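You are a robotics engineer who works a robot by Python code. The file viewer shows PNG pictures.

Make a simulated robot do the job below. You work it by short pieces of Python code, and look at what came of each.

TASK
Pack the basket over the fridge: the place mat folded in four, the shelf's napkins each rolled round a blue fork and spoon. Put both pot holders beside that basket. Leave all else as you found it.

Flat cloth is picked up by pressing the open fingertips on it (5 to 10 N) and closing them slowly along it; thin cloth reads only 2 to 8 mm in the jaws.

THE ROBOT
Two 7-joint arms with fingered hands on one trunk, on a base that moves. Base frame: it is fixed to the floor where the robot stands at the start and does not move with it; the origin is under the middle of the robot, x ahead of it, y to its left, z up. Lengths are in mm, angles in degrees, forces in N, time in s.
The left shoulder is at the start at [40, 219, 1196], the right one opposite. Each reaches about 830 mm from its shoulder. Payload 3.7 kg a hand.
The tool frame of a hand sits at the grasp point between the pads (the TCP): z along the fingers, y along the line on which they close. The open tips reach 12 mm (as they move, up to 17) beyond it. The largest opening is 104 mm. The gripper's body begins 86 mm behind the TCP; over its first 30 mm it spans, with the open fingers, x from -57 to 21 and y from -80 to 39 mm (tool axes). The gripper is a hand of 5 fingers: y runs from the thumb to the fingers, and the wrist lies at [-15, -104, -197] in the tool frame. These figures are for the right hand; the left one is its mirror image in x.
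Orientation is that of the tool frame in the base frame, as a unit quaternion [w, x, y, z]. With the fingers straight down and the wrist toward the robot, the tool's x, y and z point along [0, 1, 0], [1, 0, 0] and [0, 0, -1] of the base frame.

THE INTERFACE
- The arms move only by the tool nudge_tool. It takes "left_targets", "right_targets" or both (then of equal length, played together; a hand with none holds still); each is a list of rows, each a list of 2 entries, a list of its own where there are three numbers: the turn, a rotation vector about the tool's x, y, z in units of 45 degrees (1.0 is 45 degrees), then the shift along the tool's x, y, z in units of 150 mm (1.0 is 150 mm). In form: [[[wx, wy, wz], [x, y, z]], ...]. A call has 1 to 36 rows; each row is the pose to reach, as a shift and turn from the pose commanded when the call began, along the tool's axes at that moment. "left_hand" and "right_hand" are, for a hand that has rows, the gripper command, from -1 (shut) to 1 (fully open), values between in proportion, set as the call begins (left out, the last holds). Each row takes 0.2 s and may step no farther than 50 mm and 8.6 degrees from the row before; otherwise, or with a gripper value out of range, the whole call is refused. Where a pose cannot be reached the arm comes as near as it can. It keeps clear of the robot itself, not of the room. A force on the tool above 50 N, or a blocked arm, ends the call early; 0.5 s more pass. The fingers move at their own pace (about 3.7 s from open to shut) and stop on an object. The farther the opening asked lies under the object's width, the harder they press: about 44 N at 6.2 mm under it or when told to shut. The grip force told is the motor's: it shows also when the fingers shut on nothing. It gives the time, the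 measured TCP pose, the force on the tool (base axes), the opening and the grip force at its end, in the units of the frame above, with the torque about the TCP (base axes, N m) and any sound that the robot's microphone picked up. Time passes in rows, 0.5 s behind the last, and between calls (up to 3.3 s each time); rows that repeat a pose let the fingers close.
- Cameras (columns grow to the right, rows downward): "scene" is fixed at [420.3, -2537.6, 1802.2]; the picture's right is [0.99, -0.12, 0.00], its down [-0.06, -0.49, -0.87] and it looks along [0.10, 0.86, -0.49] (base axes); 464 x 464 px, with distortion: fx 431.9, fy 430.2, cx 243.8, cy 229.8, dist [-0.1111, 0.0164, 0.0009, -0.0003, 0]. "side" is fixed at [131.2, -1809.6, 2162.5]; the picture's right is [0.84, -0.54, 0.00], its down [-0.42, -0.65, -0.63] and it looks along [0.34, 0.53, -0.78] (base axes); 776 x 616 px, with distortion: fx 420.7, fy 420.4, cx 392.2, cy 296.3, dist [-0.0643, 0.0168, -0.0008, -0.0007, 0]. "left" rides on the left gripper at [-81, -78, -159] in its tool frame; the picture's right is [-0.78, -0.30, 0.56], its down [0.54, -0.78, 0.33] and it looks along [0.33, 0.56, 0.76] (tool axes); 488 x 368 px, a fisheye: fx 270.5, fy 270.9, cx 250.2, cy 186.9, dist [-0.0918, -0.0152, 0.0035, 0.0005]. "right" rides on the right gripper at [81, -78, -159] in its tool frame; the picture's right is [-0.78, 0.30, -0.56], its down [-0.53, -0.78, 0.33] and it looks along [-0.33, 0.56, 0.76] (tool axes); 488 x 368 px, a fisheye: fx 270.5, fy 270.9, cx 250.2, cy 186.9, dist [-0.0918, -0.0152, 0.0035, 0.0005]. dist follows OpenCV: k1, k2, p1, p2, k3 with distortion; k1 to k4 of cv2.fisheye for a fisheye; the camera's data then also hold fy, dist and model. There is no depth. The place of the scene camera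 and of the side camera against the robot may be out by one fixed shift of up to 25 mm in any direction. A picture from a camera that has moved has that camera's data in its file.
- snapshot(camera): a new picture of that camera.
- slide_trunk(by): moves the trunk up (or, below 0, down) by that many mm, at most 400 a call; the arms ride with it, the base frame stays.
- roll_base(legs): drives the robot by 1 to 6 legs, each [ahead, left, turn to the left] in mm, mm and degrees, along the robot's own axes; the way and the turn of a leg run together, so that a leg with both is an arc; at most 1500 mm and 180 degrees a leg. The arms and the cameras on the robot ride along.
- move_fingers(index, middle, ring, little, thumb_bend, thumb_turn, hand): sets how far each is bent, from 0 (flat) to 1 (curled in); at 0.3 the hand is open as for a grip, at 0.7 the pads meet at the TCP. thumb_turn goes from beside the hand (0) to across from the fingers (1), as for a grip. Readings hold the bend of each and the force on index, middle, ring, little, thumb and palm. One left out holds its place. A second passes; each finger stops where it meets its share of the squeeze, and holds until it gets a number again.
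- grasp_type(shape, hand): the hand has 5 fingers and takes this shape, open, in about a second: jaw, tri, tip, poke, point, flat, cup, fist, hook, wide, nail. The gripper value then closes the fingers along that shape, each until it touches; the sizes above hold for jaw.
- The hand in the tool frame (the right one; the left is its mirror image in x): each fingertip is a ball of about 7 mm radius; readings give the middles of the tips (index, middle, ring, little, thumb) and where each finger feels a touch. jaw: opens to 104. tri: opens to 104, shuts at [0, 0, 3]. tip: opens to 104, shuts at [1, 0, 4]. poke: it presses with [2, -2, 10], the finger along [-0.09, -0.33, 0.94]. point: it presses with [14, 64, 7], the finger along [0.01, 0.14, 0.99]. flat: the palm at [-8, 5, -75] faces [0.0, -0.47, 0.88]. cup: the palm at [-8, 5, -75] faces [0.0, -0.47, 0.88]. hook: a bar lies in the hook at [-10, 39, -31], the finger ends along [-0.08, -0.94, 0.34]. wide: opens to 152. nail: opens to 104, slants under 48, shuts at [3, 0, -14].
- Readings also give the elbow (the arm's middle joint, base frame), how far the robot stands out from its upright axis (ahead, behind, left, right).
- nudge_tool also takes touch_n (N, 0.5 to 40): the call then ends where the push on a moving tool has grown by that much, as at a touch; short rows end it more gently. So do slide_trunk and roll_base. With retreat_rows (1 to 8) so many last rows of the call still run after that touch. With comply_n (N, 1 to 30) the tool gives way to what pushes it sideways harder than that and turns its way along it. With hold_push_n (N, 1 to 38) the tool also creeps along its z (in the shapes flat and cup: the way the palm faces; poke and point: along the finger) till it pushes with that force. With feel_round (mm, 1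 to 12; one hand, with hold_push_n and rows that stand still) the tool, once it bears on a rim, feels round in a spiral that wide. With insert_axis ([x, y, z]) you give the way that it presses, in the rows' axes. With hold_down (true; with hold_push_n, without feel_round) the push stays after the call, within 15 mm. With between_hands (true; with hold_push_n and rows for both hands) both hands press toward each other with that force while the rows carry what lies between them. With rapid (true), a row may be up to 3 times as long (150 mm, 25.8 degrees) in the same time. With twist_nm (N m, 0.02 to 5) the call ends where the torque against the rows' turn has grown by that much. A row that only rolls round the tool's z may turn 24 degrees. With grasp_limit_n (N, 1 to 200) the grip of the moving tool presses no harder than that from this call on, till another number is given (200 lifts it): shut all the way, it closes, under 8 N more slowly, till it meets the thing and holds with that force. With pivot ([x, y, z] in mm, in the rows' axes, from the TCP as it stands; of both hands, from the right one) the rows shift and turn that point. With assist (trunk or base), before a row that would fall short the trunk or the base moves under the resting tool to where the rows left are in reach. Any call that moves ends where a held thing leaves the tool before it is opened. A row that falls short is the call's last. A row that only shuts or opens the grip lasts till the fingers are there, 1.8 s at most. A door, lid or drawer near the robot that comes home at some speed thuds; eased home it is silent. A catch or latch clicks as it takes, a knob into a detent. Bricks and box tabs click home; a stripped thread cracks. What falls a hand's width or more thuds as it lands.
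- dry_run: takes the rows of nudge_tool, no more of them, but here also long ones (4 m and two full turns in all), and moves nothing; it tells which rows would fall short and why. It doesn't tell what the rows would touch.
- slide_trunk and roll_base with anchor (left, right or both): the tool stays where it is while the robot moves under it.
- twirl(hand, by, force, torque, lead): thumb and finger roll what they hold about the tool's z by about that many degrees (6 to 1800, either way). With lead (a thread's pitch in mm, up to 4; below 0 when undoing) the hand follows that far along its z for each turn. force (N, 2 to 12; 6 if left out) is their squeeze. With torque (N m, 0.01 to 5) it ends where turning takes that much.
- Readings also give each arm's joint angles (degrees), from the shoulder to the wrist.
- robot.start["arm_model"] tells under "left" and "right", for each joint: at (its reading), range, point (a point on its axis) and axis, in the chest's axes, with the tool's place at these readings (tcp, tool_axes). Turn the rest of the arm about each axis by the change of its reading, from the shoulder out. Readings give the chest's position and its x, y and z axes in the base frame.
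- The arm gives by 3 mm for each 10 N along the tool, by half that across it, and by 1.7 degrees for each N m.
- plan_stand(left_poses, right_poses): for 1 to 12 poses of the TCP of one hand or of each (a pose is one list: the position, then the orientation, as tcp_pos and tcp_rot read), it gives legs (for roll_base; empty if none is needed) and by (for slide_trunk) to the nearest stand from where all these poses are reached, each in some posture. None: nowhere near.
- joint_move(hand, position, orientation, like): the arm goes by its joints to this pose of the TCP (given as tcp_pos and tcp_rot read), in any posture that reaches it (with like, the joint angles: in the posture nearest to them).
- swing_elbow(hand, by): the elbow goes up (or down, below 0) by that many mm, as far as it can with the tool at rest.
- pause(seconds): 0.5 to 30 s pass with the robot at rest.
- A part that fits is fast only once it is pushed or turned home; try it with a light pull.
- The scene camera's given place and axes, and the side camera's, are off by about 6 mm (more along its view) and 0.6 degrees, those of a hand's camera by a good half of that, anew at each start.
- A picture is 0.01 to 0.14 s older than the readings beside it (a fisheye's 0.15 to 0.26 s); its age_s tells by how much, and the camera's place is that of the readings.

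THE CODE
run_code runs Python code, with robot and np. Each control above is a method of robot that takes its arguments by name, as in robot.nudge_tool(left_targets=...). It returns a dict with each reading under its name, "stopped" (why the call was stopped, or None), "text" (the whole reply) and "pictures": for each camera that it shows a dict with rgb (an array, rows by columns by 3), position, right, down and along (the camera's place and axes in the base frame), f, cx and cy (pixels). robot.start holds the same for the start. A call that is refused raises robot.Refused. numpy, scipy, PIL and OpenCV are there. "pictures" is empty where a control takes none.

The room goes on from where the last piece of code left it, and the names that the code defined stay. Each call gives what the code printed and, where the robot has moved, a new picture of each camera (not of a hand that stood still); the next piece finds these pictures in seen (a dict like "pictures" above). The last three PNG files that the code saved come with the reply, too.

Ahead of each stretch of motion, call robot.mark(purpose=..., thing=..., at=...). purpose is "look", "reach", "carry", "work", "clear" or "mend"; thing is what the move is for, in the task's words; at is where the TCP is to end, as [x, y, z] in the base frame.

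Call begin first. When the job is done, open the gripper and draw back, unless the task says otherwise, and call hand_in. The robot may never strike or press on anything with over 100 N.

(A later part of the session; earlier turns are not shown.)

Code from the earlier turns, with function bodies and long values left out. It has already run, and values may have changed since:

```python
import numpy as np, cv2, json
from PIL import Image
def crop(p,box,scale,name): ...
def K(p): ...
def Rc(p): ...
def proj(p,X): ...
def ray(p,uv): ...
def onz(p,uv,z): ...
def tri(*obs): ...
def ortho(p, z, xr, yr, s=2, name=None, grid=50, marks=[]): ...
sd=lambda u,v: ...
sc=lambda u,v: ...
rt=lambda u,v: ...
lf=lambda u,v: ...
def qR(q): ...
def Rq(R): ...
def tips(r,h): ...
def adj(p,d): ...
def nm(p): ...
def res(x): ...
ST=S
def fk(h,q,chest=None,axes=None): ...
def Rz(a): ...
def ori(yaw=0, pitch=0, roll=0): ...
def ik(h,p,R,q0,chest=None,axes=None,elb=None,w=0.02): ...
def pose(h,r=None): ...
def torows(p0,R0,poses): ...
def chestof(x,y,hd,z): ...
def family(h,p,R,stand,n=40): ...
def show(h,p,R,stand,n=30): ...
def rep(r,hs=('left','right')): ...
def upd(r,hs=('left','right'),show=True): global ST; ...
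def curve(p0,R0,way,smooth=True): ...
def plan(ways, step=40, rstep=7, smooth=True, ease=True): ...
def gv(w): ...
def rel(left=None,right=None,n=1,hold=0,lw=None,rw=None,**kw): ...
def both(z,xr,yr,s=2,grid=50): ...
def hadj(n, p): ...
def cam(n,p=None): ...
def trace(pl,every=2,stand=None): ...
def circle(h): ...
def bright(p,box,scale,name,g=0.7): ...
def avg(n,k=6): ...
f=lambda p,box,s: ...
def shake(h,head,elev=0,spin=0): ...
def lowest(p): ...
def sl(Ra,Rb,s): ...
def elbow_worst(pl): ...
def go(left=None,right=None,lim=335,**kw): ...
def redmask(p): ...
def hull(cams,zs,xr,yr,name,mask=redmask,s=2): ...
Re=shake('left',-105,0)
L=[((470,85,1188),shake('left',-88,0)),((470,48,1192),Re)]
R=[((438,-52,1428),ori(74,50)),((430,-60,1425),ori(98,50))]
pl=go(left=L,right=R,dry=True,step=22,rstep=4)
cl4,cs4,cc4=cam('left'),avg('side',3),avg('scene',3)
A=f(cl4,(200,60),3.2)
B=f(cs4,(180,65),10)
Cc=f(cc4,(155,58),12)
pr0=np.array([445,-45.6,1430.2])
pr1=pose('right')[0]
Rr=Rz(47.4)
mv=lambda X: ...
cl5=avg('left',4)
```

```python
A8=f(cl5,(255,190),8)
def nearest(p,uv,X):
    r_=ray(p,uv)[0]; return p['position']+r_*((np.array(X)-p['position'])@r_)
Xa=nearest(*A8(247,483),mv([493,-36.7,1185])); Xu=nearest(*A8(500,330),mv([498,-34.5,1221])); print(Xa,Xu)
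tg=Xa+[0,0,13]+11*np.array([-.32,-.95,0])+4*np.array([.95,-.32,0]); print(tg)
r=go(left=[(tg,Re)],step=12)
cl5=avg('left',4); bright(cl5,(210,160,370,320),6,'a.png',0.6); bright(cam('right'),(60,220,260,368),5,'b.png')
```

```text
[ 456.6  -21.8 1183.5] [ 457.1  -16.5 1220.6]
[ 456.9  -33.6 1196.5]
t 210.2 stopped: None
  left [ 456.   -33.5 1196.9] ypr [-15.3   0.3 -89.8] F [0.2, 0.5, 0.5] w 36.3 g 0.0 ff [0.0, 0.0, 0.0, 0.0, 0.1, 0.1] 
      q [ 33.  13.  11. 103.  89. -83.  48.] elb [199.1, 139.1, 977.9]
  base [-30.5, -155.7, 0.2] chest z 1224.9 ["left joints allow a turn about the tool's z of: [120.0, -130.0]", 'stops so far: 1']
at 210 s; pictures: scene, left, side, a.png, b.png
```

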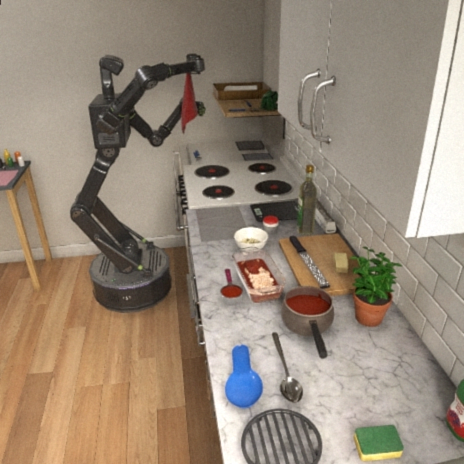

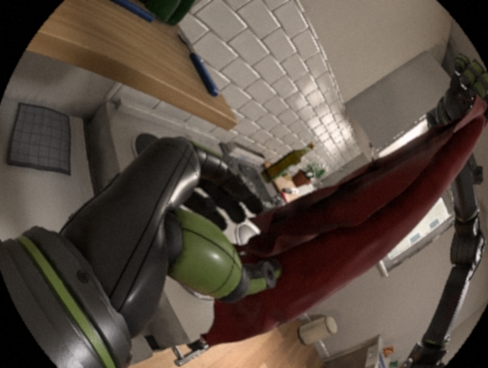

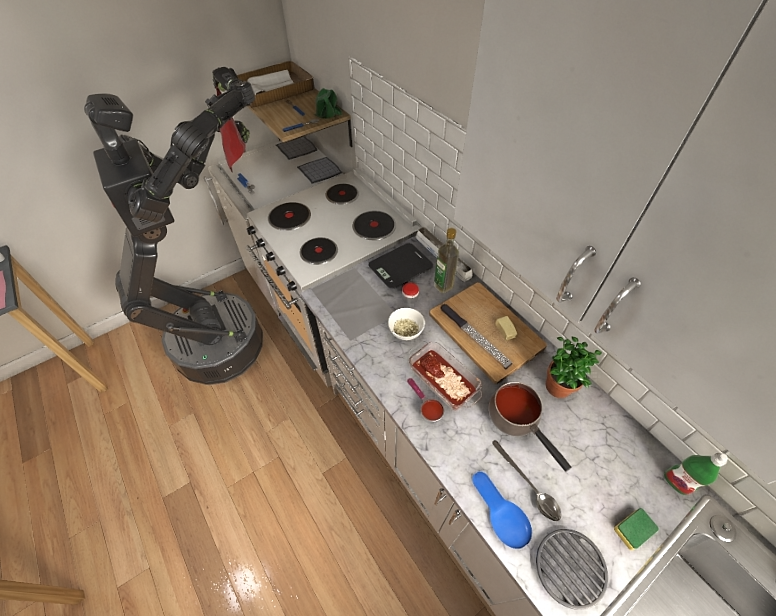

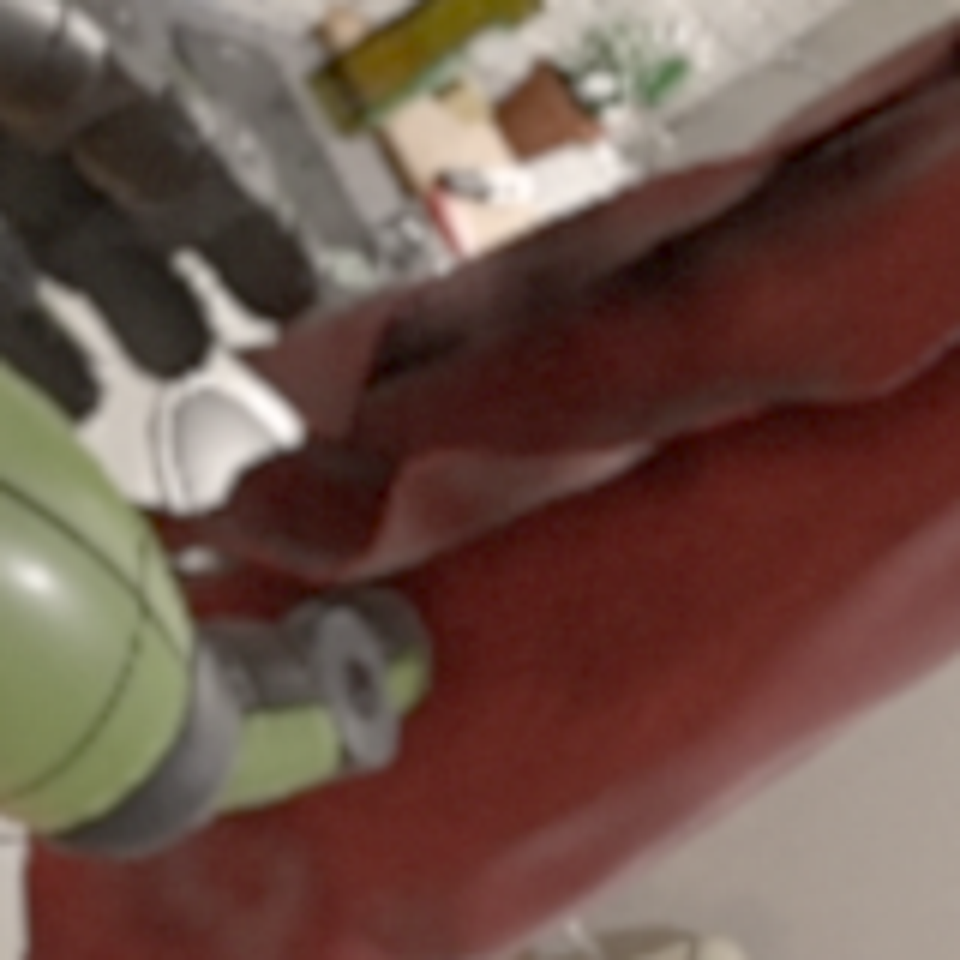

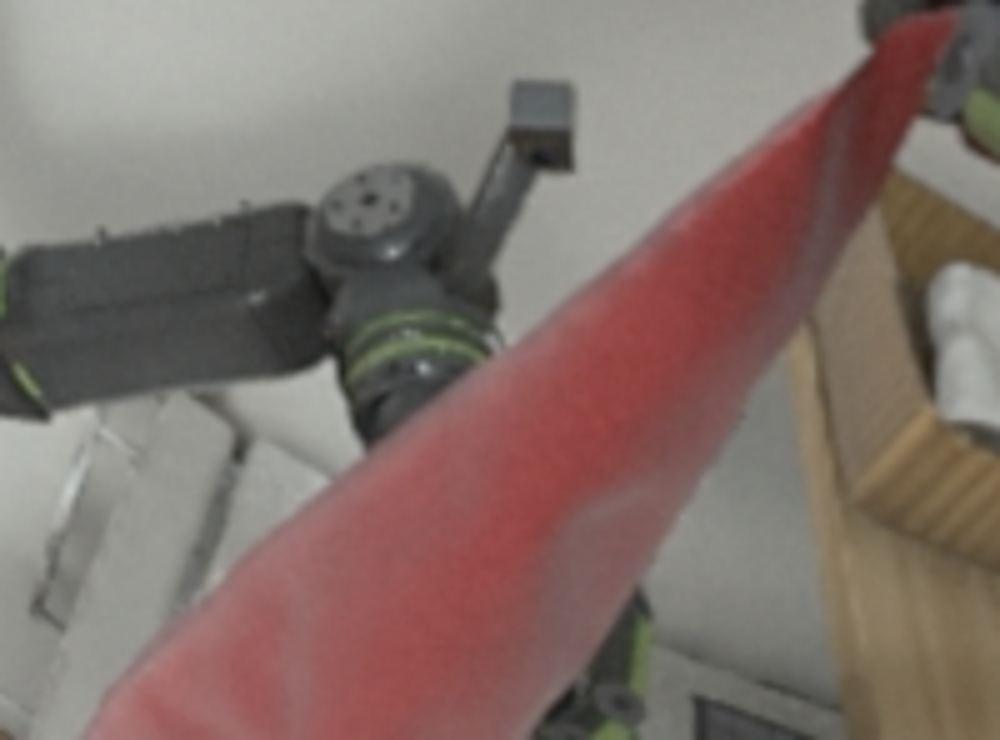

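```python
A6=f(cl5,(210,160),6); p_,R_=pose('left')
for nm_,a,b in [('F1 tip',(340,320),(245,352)),('F2 tip',(247,483),(152,515)),('F3',(520,440),(410,460)),('F4',(470,540),(340,575)),('F5',(378,390),(303,440)),('F6',(300,470),(228,500)),('F7',(530,295),(390,320)),('F8',(480,405),(352,425)),('F9',(735,425),(650,448))]:
    X,e=tri(A8(*a),A6(*b)); print(nm_,X,e,'tool',R_.T@(X-p_),'from right pinch',round(np.linalg.norm(X-pose('right')[0])))
cs6,cc6=avg('side',4),avg('scene',4)
bright(cs6,(210,110,265,175),15,'c.png');bright(cc6,(175,90,215,140),18,'b.png');bright(avg('left',4),(220,180,340,290),8,'a.png',0.5)
```

```text
F1 tip [ 471.3  -46.6 1195.8] [0.2, 0.2] tool [ 1.2 18.2  8.6] from right pinch 233
F2 tip [ 457.9  -40.2 1176.6] [0.3, 0.3] tool [20.3  3.5  6. ] from right pinch 251
F3 [ 446.   -35.6 1212.6] [0.6, 0.6] tool [-15.8  -9.    4.6] from right pinch 215
F4 [ 437.5  -22.3 1204.5] [0.2, 0.2] tool [ -7.7 -20.8  -5.9] from right pinch 224
F5 [ 461.6  -64.5 1190.3] [1.2, 1.2] tool [ 6.6 13.5 28.4] from right pinch 237
F6 [ 457.8  -59.9 1177.3] [0.1, 0.1] tool [19.6  8.6 25. ] from right pinch 249
F7 [ 458.7  -19.8 1224.5] [0.5, 0.5] tool [-27.6  -0.9 -14. ] from right pinch 207
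F8 [ 451.4  -24.7 1212.7] [0.3, 0.3] tool [-15.8  -6.7  -7.3] from right pinch 216
F9 [ 434.1  -50.5 1234.9] [0.6, 0.6] tool [-38.2 -16.4  22.1] from right pinch 190
at 210 s; pictures: c.png, b.png, a.png
```

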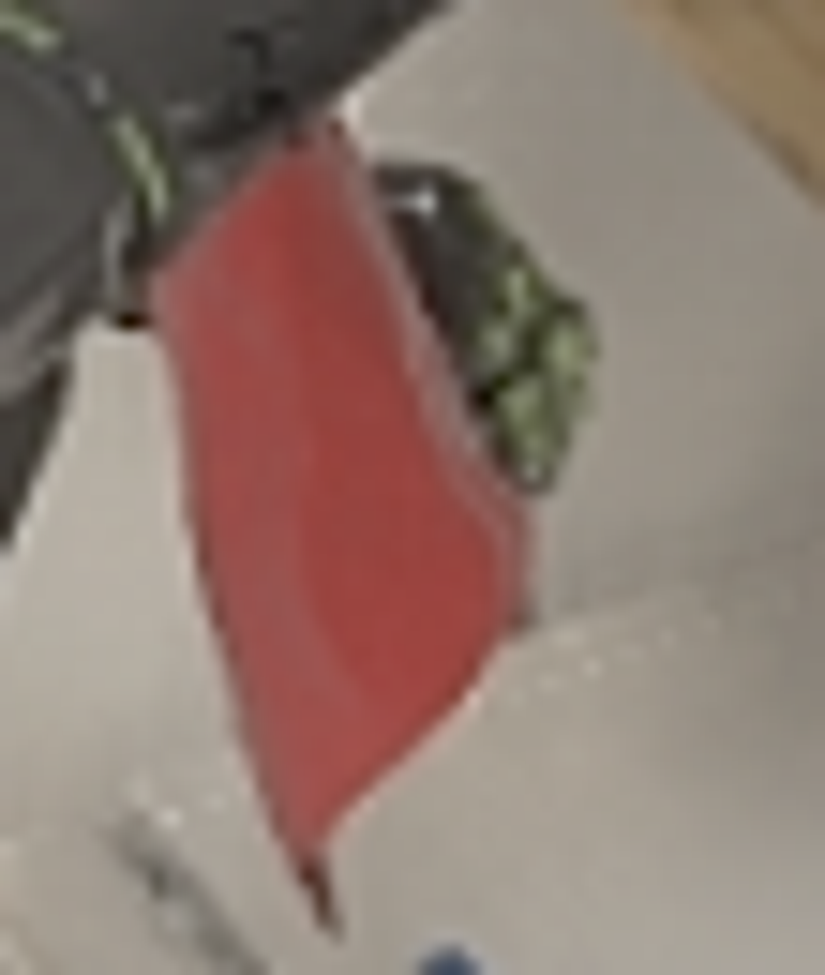

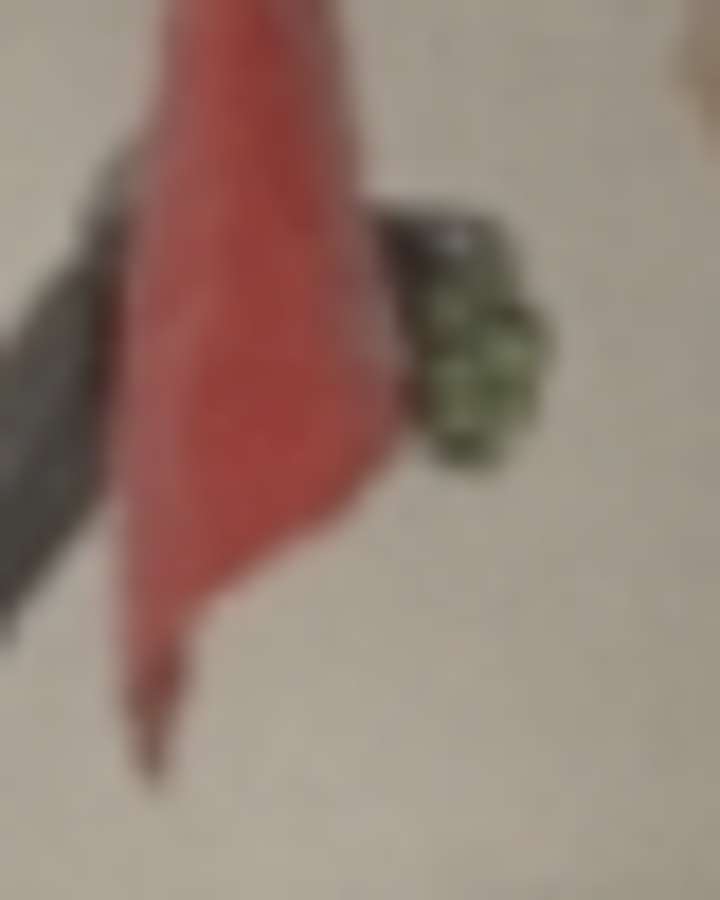

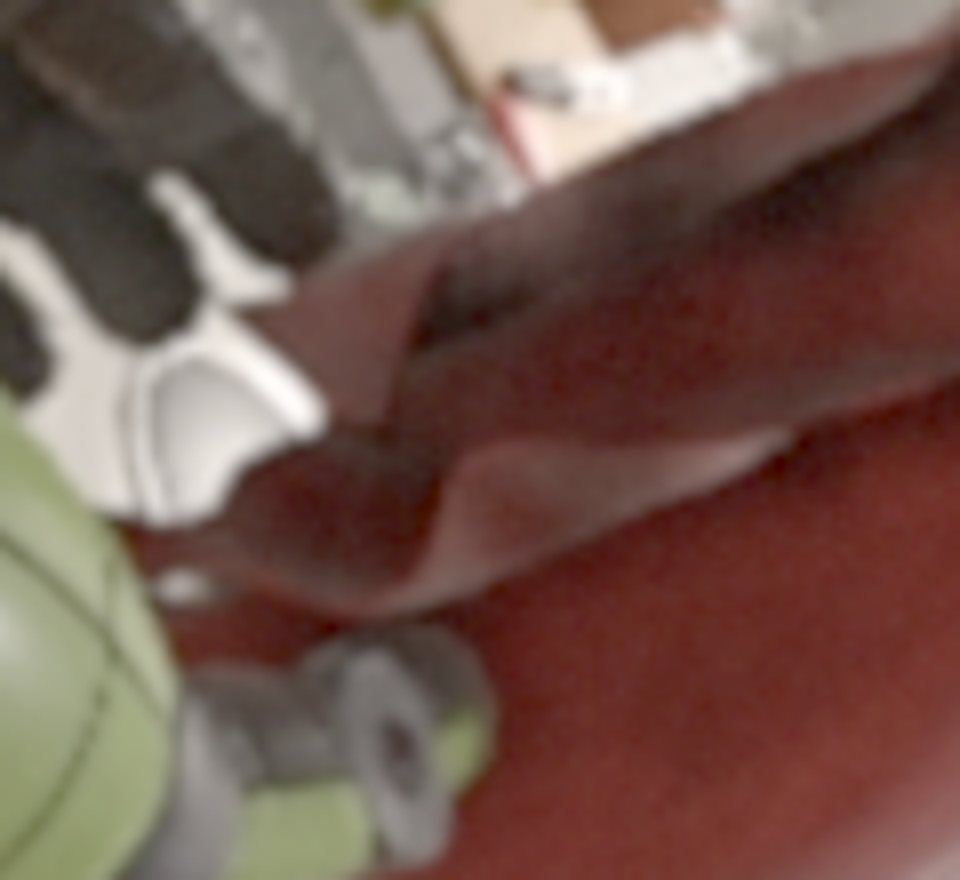

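```python
tg=p_+R_@[8,-4,7]
r=go(left=[(tg,R_)],step=6,ease=False)
r=rel(left=(0,0,0),hold=2,lw=0)
bright(avg('left',4),(200,170,340,290),7,'a.png',0.5)
```

```text
t 211.0 stopped: None
  left [ 450.4  -39.1 1188.5] ypr [-15.3   0.3 -89.8] F [-0.1, 0.8, 0.5] w 36.3 g 0.1 ff [0.0, 0.0, 0.0, 0.0, 0.1, 0.1] 
      q [ 31.  12.  11. 105.  89. -83.  48.] elb [192.0, 135.9, 972.1]
  base [-30.5, -155.7, 0.2] chest z 1224.9 ["left joints allow a turn about the tool's z of: [120.0, -140.0]", 'stops so far: 1']
t 213.8 stopped: None
  left [ 450.5  -39.  1188.4] ypr [-15.3   0.3 -89.8] F [-0.2, 0.7, 0.4] w 0.0 g 44.5 ff [0.0, 0.0, 0.1, 0.0, 0.0, 0.1] 
      q [ 31.  12.  11. 105.  89. -83.  48.] elb [192.0, 135.9, 972.1]
  base [-30.5, -155.7, 0.2] chest z 1224.9 ["left joints allow a turn about the tool's z of: [120.0, -140.0]", 'stops so far: 1']
at 214 s; pictures: scene, left, side, a.png
```

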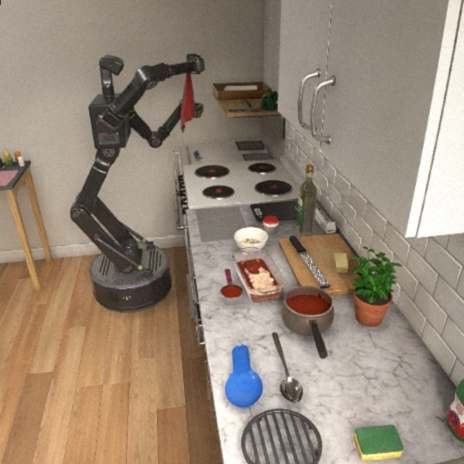

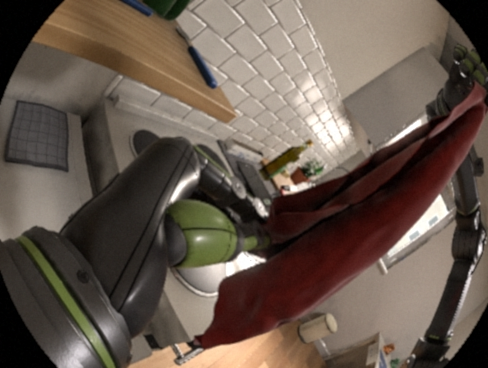

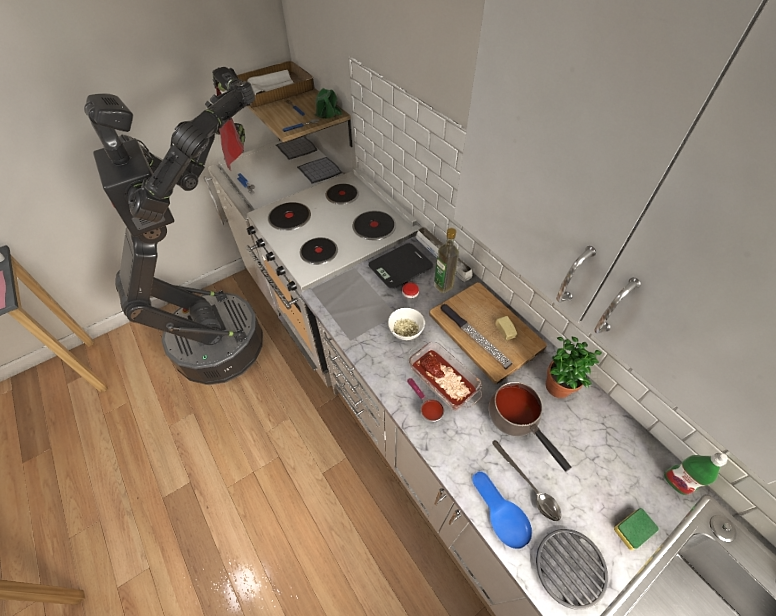

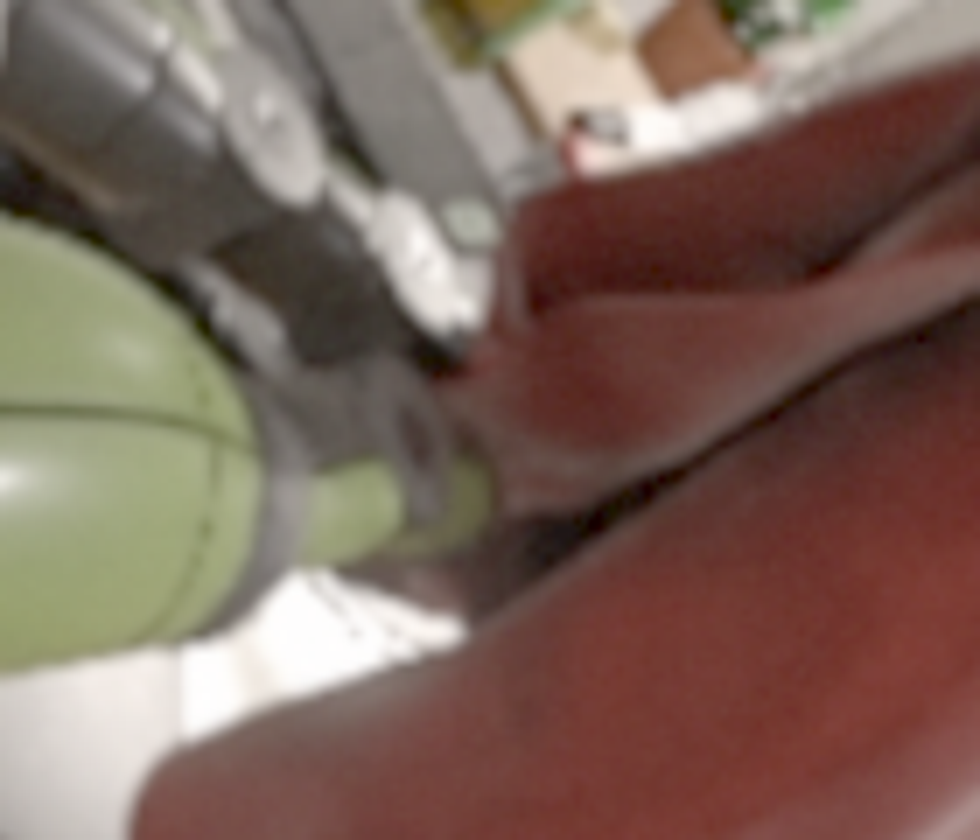

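```python
pl_,Rl_=pose('left');pr_,Rr_=pose('right'); Rle=ori(-18,32);Rre=ori(25,32)
L=[((462,110,1185),sl(Rl_,Rle,.5)),((465,212,1185),Rle)]
R=[((450,-45,1335),sl(Rr_,Rre,.5)),((478,-10,1185),Rre)]
pl=go(left=L,right=R,dry=True,step=22,rstep=6); trace(pl,3); print(elbow_worst(pl))
print([round(np.linalg.norm(a[0]-b[0])) for a,b in zip(pl['left'],pl['right'])])
```

```text
17 rows: every row is in reach
l [ 451.  -28. 1188.] [ 32.  14.  12. 104.  89. -84.  46.] 0.0 E [195. 146. 976.] W [ 400.  189. 1181.]
l [ 457.   33. 1186.] [ 36.  24.  14. 103.  87. -89.  37.] 0.0 E [ 199.  197. 1002.] W [ 387.  242. 1223.]
l [ 461.   87. 1185.] [ 38.  32.  15. 103.  84. -91.  27.] 0.0 E [ 194.  236. 1026.] W [ 367.  276. 1259.]
l [ 463.  133. 1185.] [ 38.  38.  16. 105.  79. -91.  17.] 0.0 E [ 181.  264. 1041.] W [ 341.  292. 1286.]
l [ 464.  174. 1185.] [ 35.  42.  18. 110.  73. -89.   7.] 0.0 E [ 163.  283. 1048.] W [ 314.  294. 1299.]
l [ 465.  207. 1185.] [ 30.  45.  21. 115.  66. -84.  -2.] 0.0 E [ 142.  293. 1045.] W [ 290.  288. 1298.]
l [ 465.  212. 1185.] [ 29.  45.  22. 116.  65. -83.  -4.] 0.0 E [ 139.  294. 1043.] W [ 286.  286. 1297.]
r [ 432.  -62. 1421.] [ 139.   16. -129.   69. -135.  -58.  -86.] 0.0 E [ 228. -444. 1450.] W [ 468. -277. 1471.]
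r [ 439.  -56. 1392.] [ 145.   19. -131.   84. -131.  -39.  -89.] 0.0 E [ 202. -462. 1467.] W [ 425. -271. 1453.]
r [ 446.  -49. 1355.] [ 147.   20. -129.   96. -126.  -17.  -93.] 0.0 E [ 192. -468. 1472.] W [ 384. -251. 1429.]
r [ 455.  -40. 1311.] [ 140.   22. -118.  104. -128.   10.  -92.] 0.0 E [ 217. -474. 1449.] W [ 350. -218. 1398.]
r [ 465.  -27. 1257.] [ 134.   16. -113.  108. -136.   34.  -81.] 0.0 E [ 244. -442. 1435.] W [ 325. -171. 1356.]
r [ 476.  -13. 1195.] [ 130.    4. -115.  106. -136.   51.  -72.] 0.0 E [ 263. -379. 1423.] W [ 311. -115. 1306.]
r [ 478.  -10. 1185.] [ 129.    2. -115.  105. -136.   54.  -71.] 0.0 E [ 266. -368. 1420.] W [ 309. -105. 1297.]
308.73058990454797
[236, 232, 228, 225, 222, 220, 218, 217, 215, 214, 214, 213, 214, 215, 217, 220, 222]
at 217 s; pictures: scene, side
```

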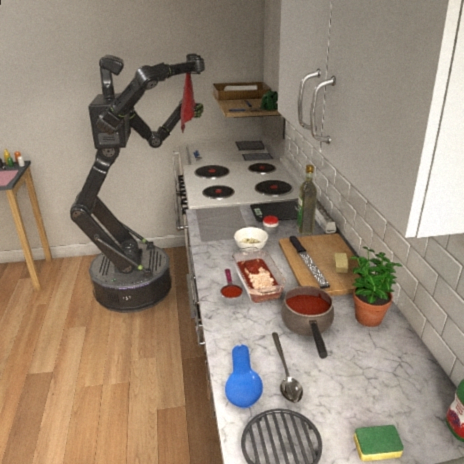

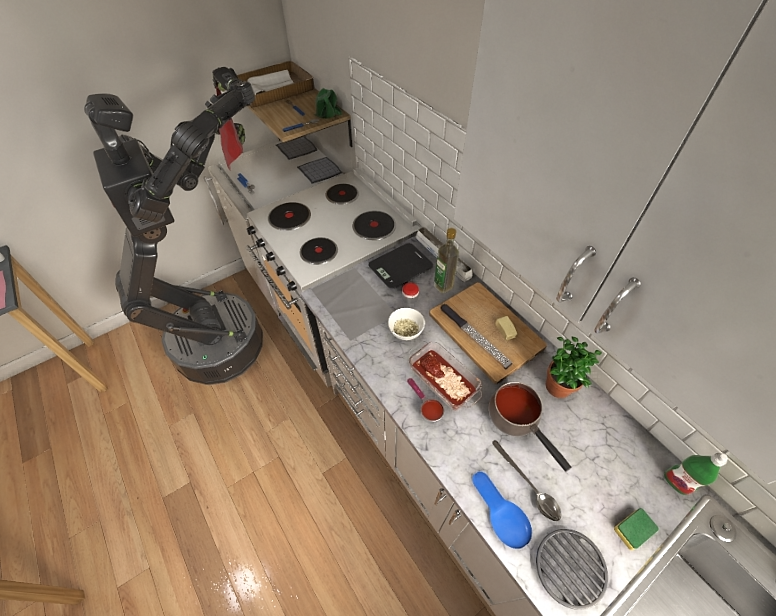

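```python
robot.mark(purpose='work',thing='red napkin',at=[465,212,1185])
r=go(left=L,right=R,step=22,rstep=6)
bright(cam('side'),(170,90,300,210),8,'c.png');bright(cam('scene'),(150,70,240,175),9,'b.png')
```

```text
t 222.3 stopped: None
  left [ 464.9  212.9 1184.9] ypr [-17.7  31.9  -0.1] F [-0.7, -0.1, 0.3] w 0.0 g 44.0 ff [0.0, 0.0, 0.1, 0.0, 0.0, 0.0] 
      q [ 30.  45.  21. 117.  65. -84.  -3.] elb [137.0, 294.9, 1044.9]
  right [ 477.6   -8.2 1185.2] ypr [25.4 32.2 -0.1] F [-0.1, -0.2, -0.4] w 0.0 g 44.2 ff [0.0, 0.0, 0.0, 0.0, 0.0, 0.0] 
      q [ 125.    4. -111.  105. -138.   57.  -75.] elb [278.0, -379.9, 1402.0]
  base [-30.5, -155.7, 0.2] chest z 1225.1 ["left joints allow a turn about the tool's z of: [180.0, -150.0]", "right joints allow a turn about the tool's z of: [110.0, -120.0]", 'stops so far: 1']
at 223 s; pictures: scene, right, left, side, c.png, b.png
```

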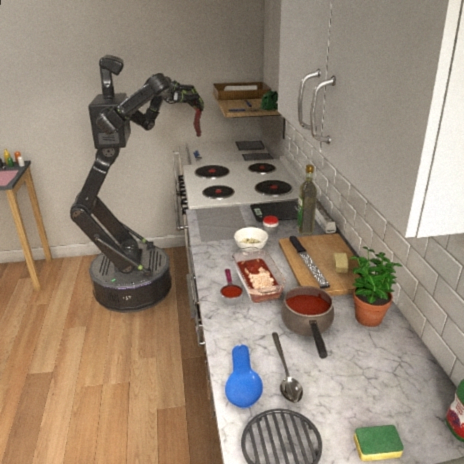

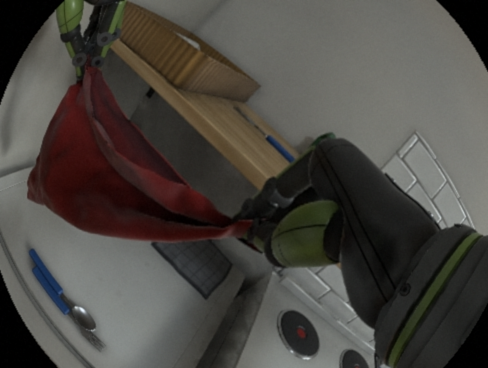

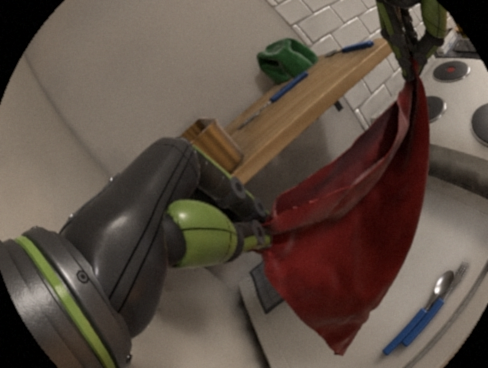

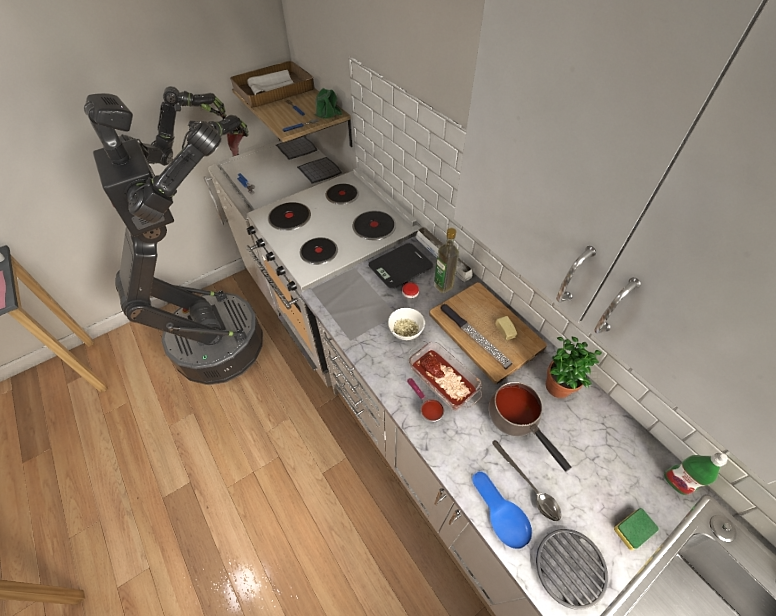

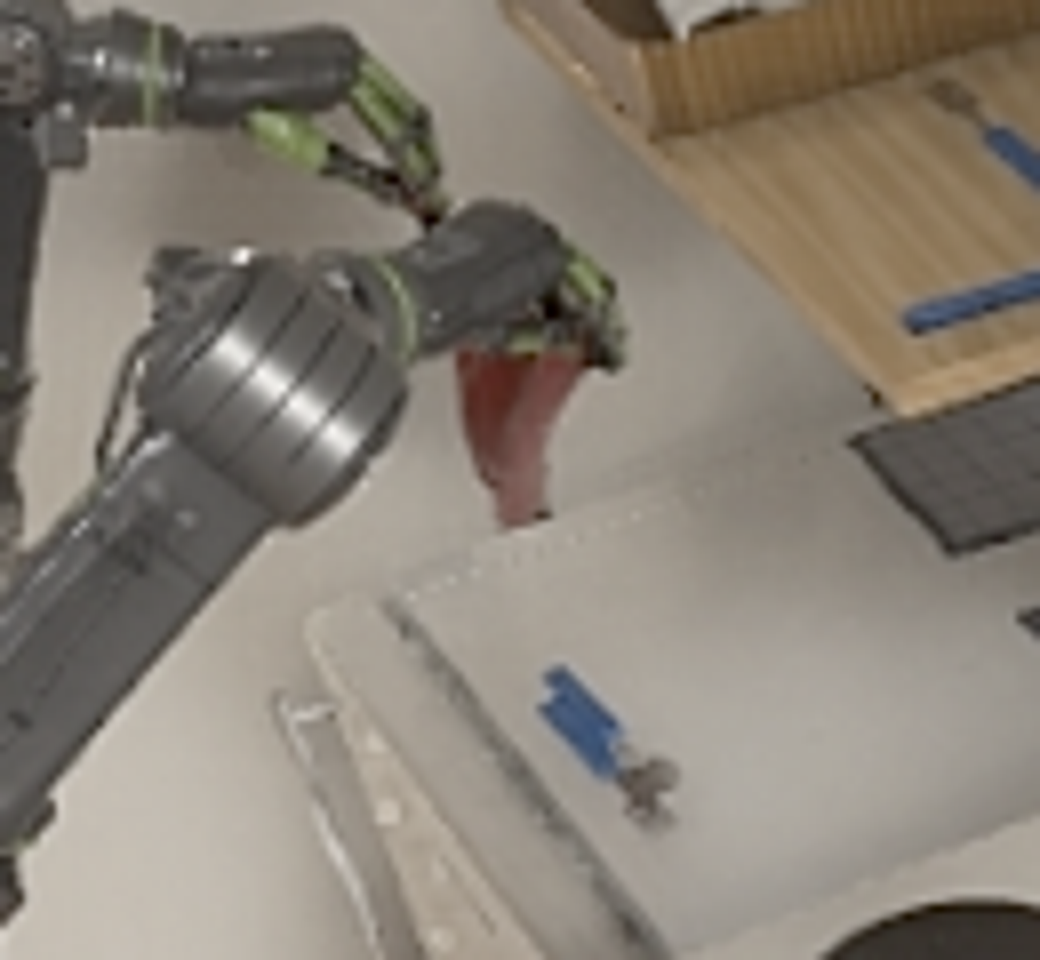

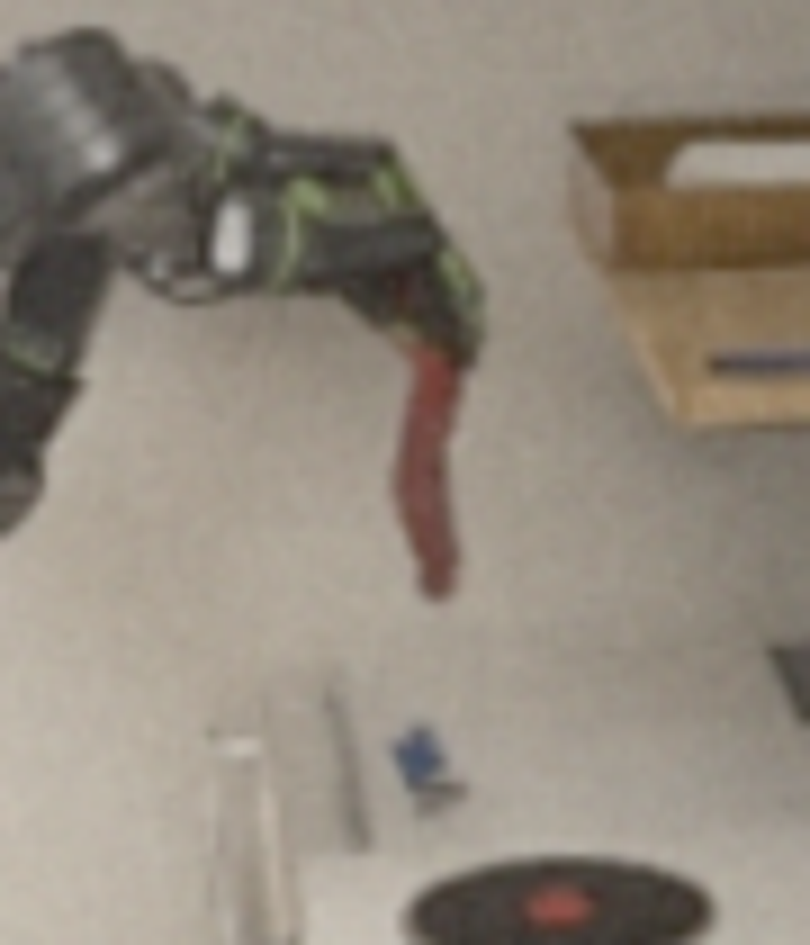

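```python
cr5,cl5=avg('right',5),avg('left',5)
bright(cr5,(15,30,135,170),7,'a.png',0.55);bright(cl5,(220,50,460,368),3.2,'b.png',0.55);bright(cr5,(15,30,290,260),3.6,'c.png',0.55)
```

```text
at 226 s; pictures: a.png, b.png, c.png
```

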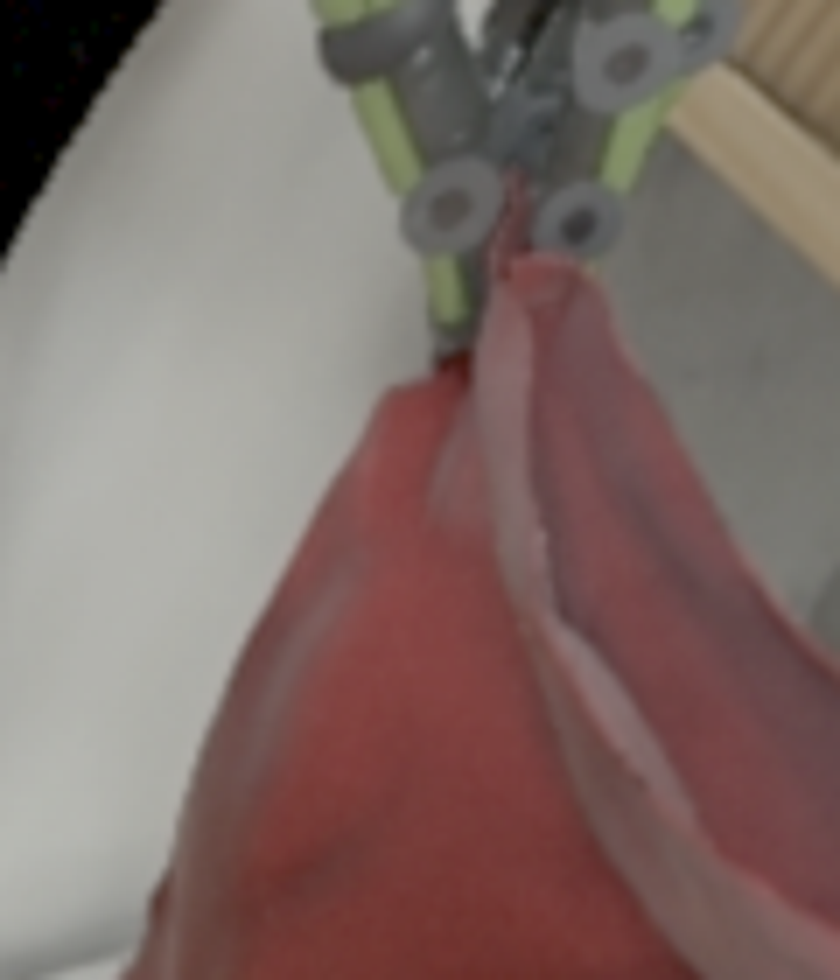

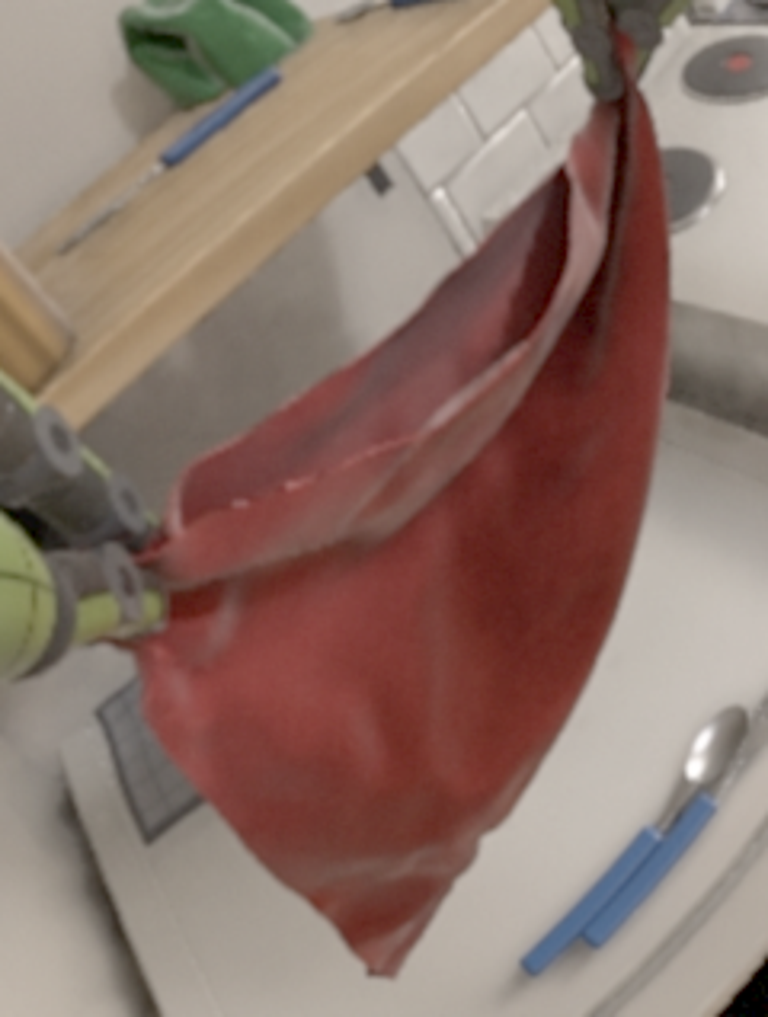

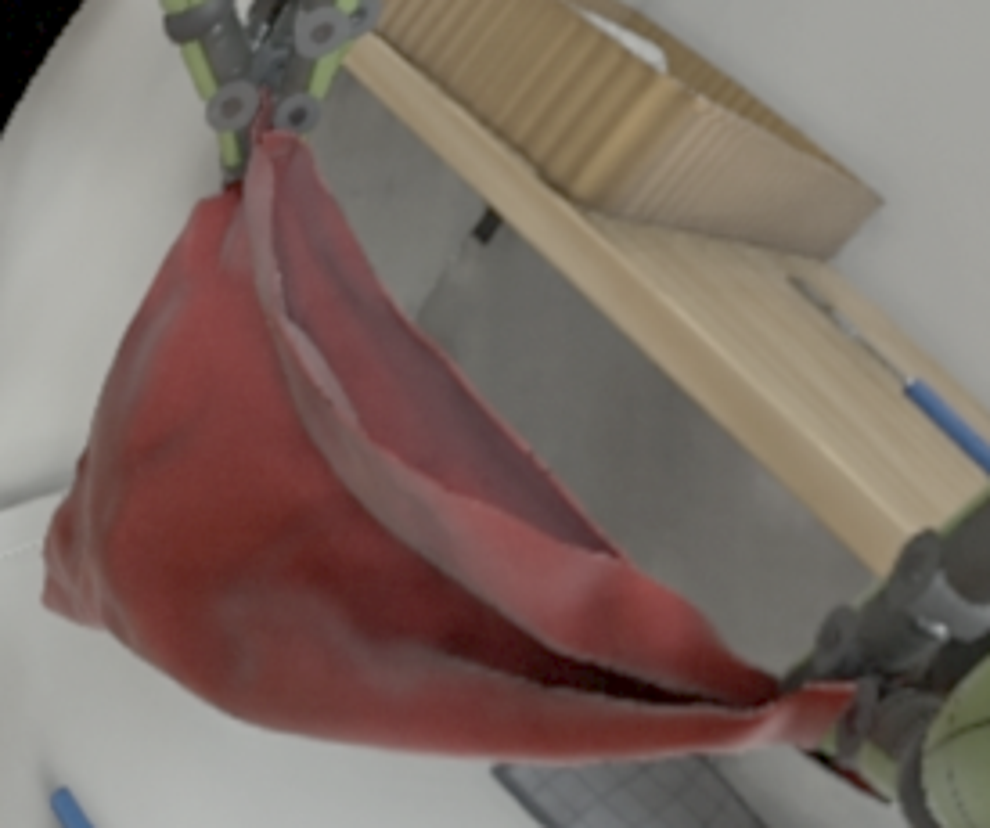

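```python
ps={n:avg(n,4) for n in('scene','side','left','right')}
im=Image.new('RGB',(976*2,368*2))
for i,n in enumerate(('left','right')):
    a=(255*(ps[n]['rgb']/255.)**0.7).astype(np.uint8)
    im.paste(Image.fromarray(a).resize((976,736),Image.BICUBIC),(976*i,0))
im.save('a.png')
u=proj(ps['side'],np.array([[470,100,1100.]]))[0]; print(u)
bright(ps['side'],(int(u[0]-90),int(u[1]-80),int(u[0]+90),int(u[1]+80)),5,'b.png')
u=proj(ps['scene'],np.array([[470,100,1100.]]))[0]; print(u)
bright(ps['scene'],(int(u[0]-70),int(u[1]-70),int(u[0]+70),int(u[1]+70)),6,'c.png')
```

```text
[235.3 140.4]
[197.3 118. ]
at 230 s; pictures: a.png, b.png, c.png
```

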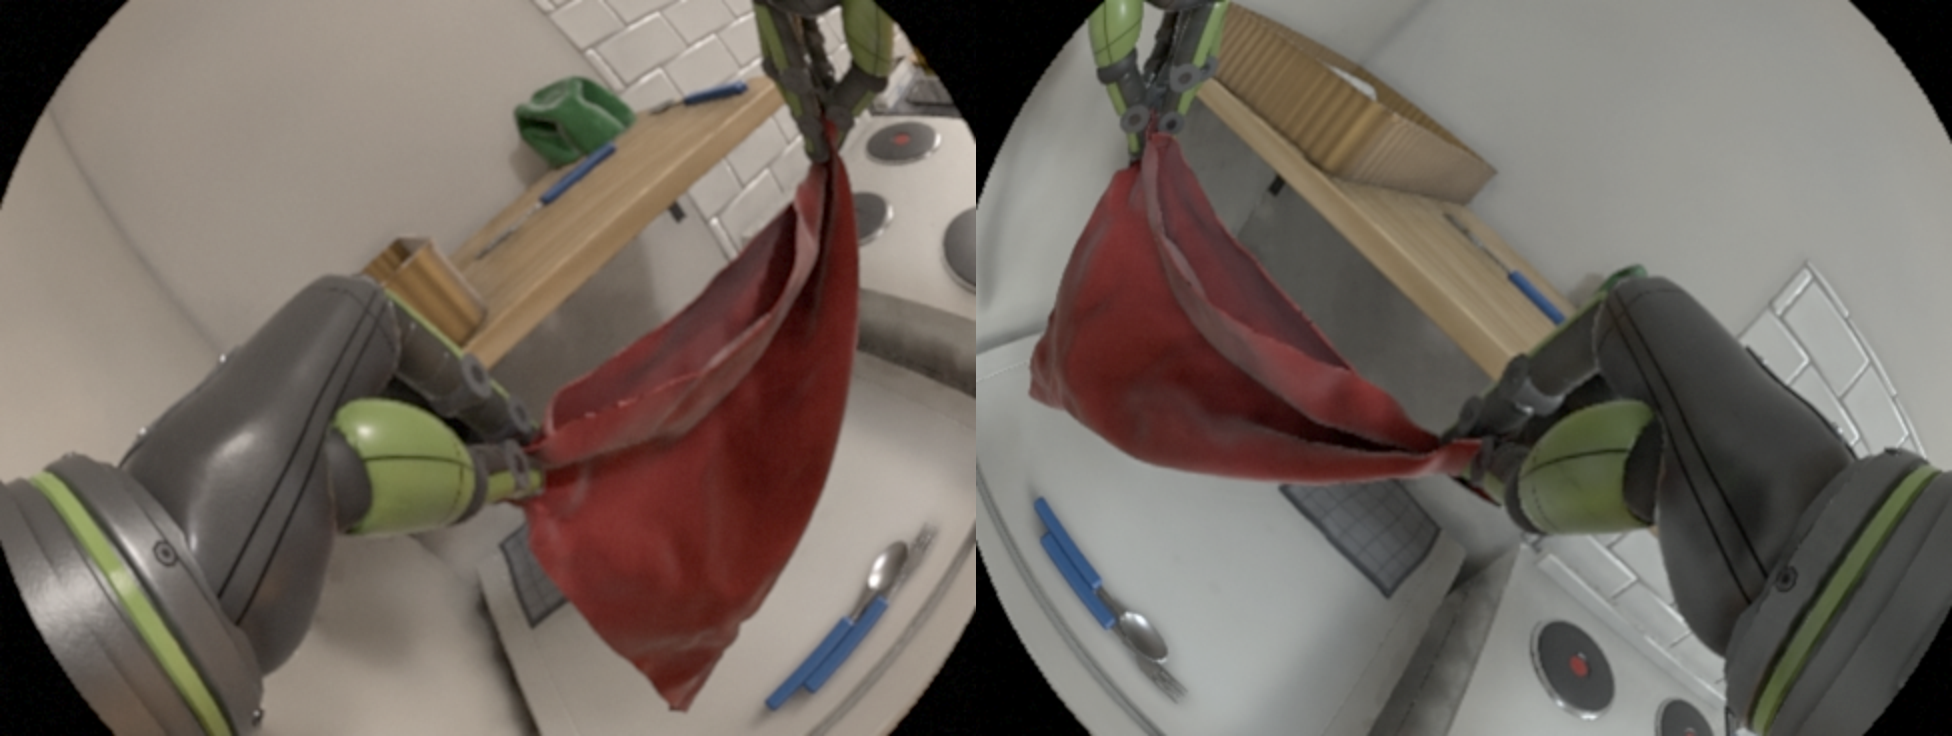

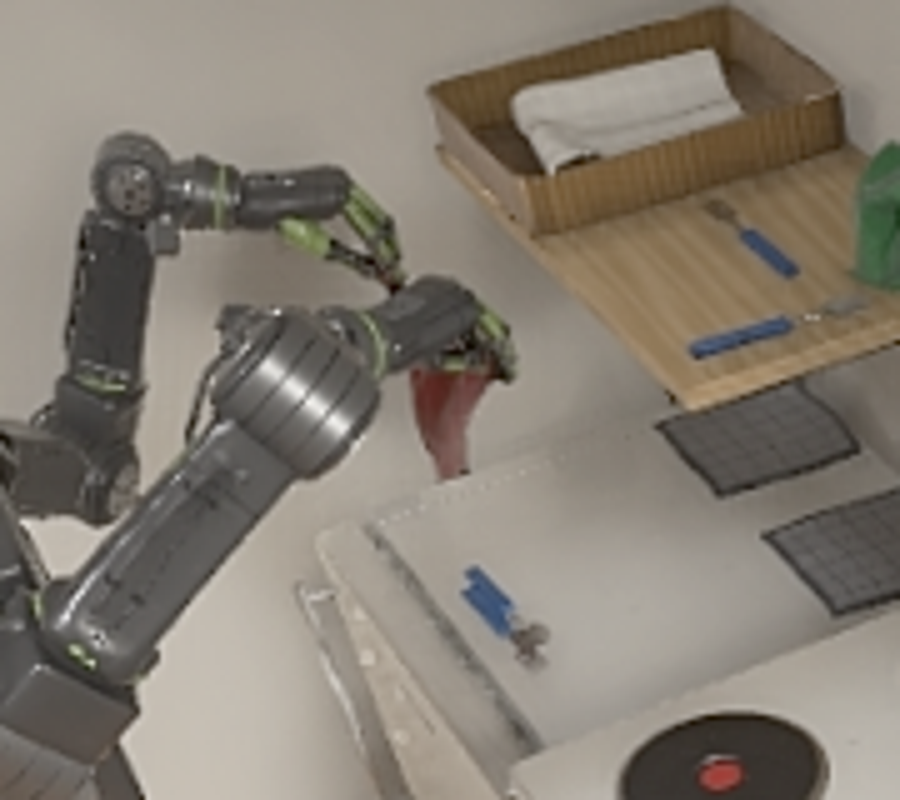

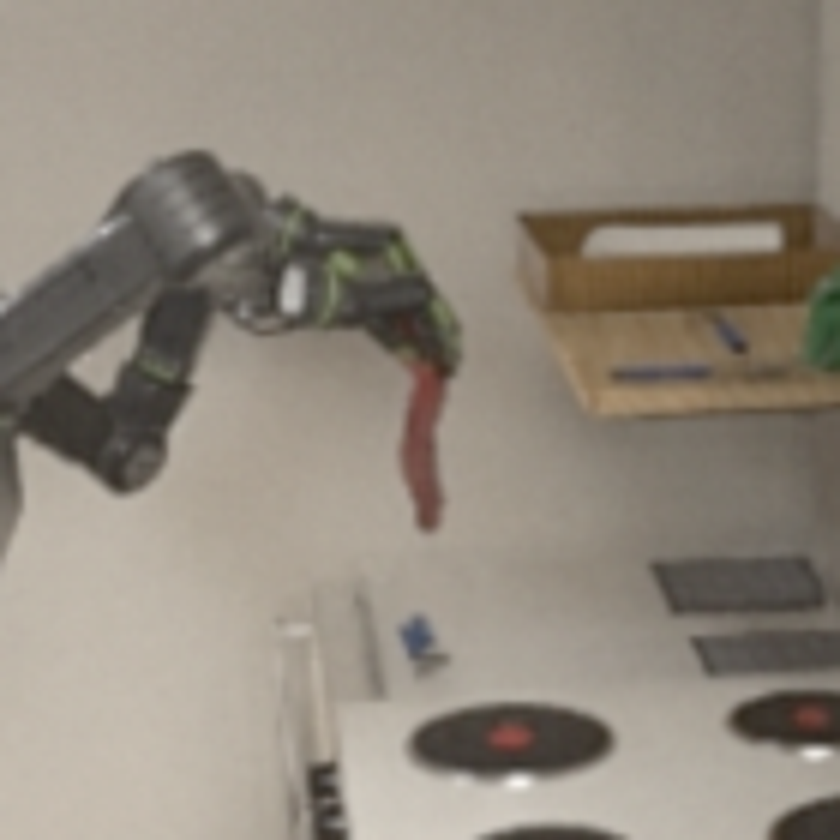

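```python
PL=avg('left',10); PR=avg('right',10)
print(tri((PL,(679/2,708/2)),(PR,((1031-976)/2,392/2))))
bright(PL,(240,40,460,368),4,'a.png',0.55)
bright(PR,(10,40,270,270),5,'b.png',0.55)
print(tips(ST,'left').round(),tips(ST,'right').round())
```

```text
(array([457.1, 248.5, 961.4]), [2.4, 2.4])
[[ 474.  202. 1185.]
 [ 469.  222. 1183.]
 [ 474.  240. 1184.]
 [ 473.  256. 1196.]
 [ 465.  211. 1182.]] [[ 481.    2. 1184.]
 [ 488.  -18. 1183.]
 [ 489.  -32. 1185.]
 [ 490.  -49. 1196.]
 [ 480.   -8. 1185.]]
at 234 s; pictures: a.png, b.png
```

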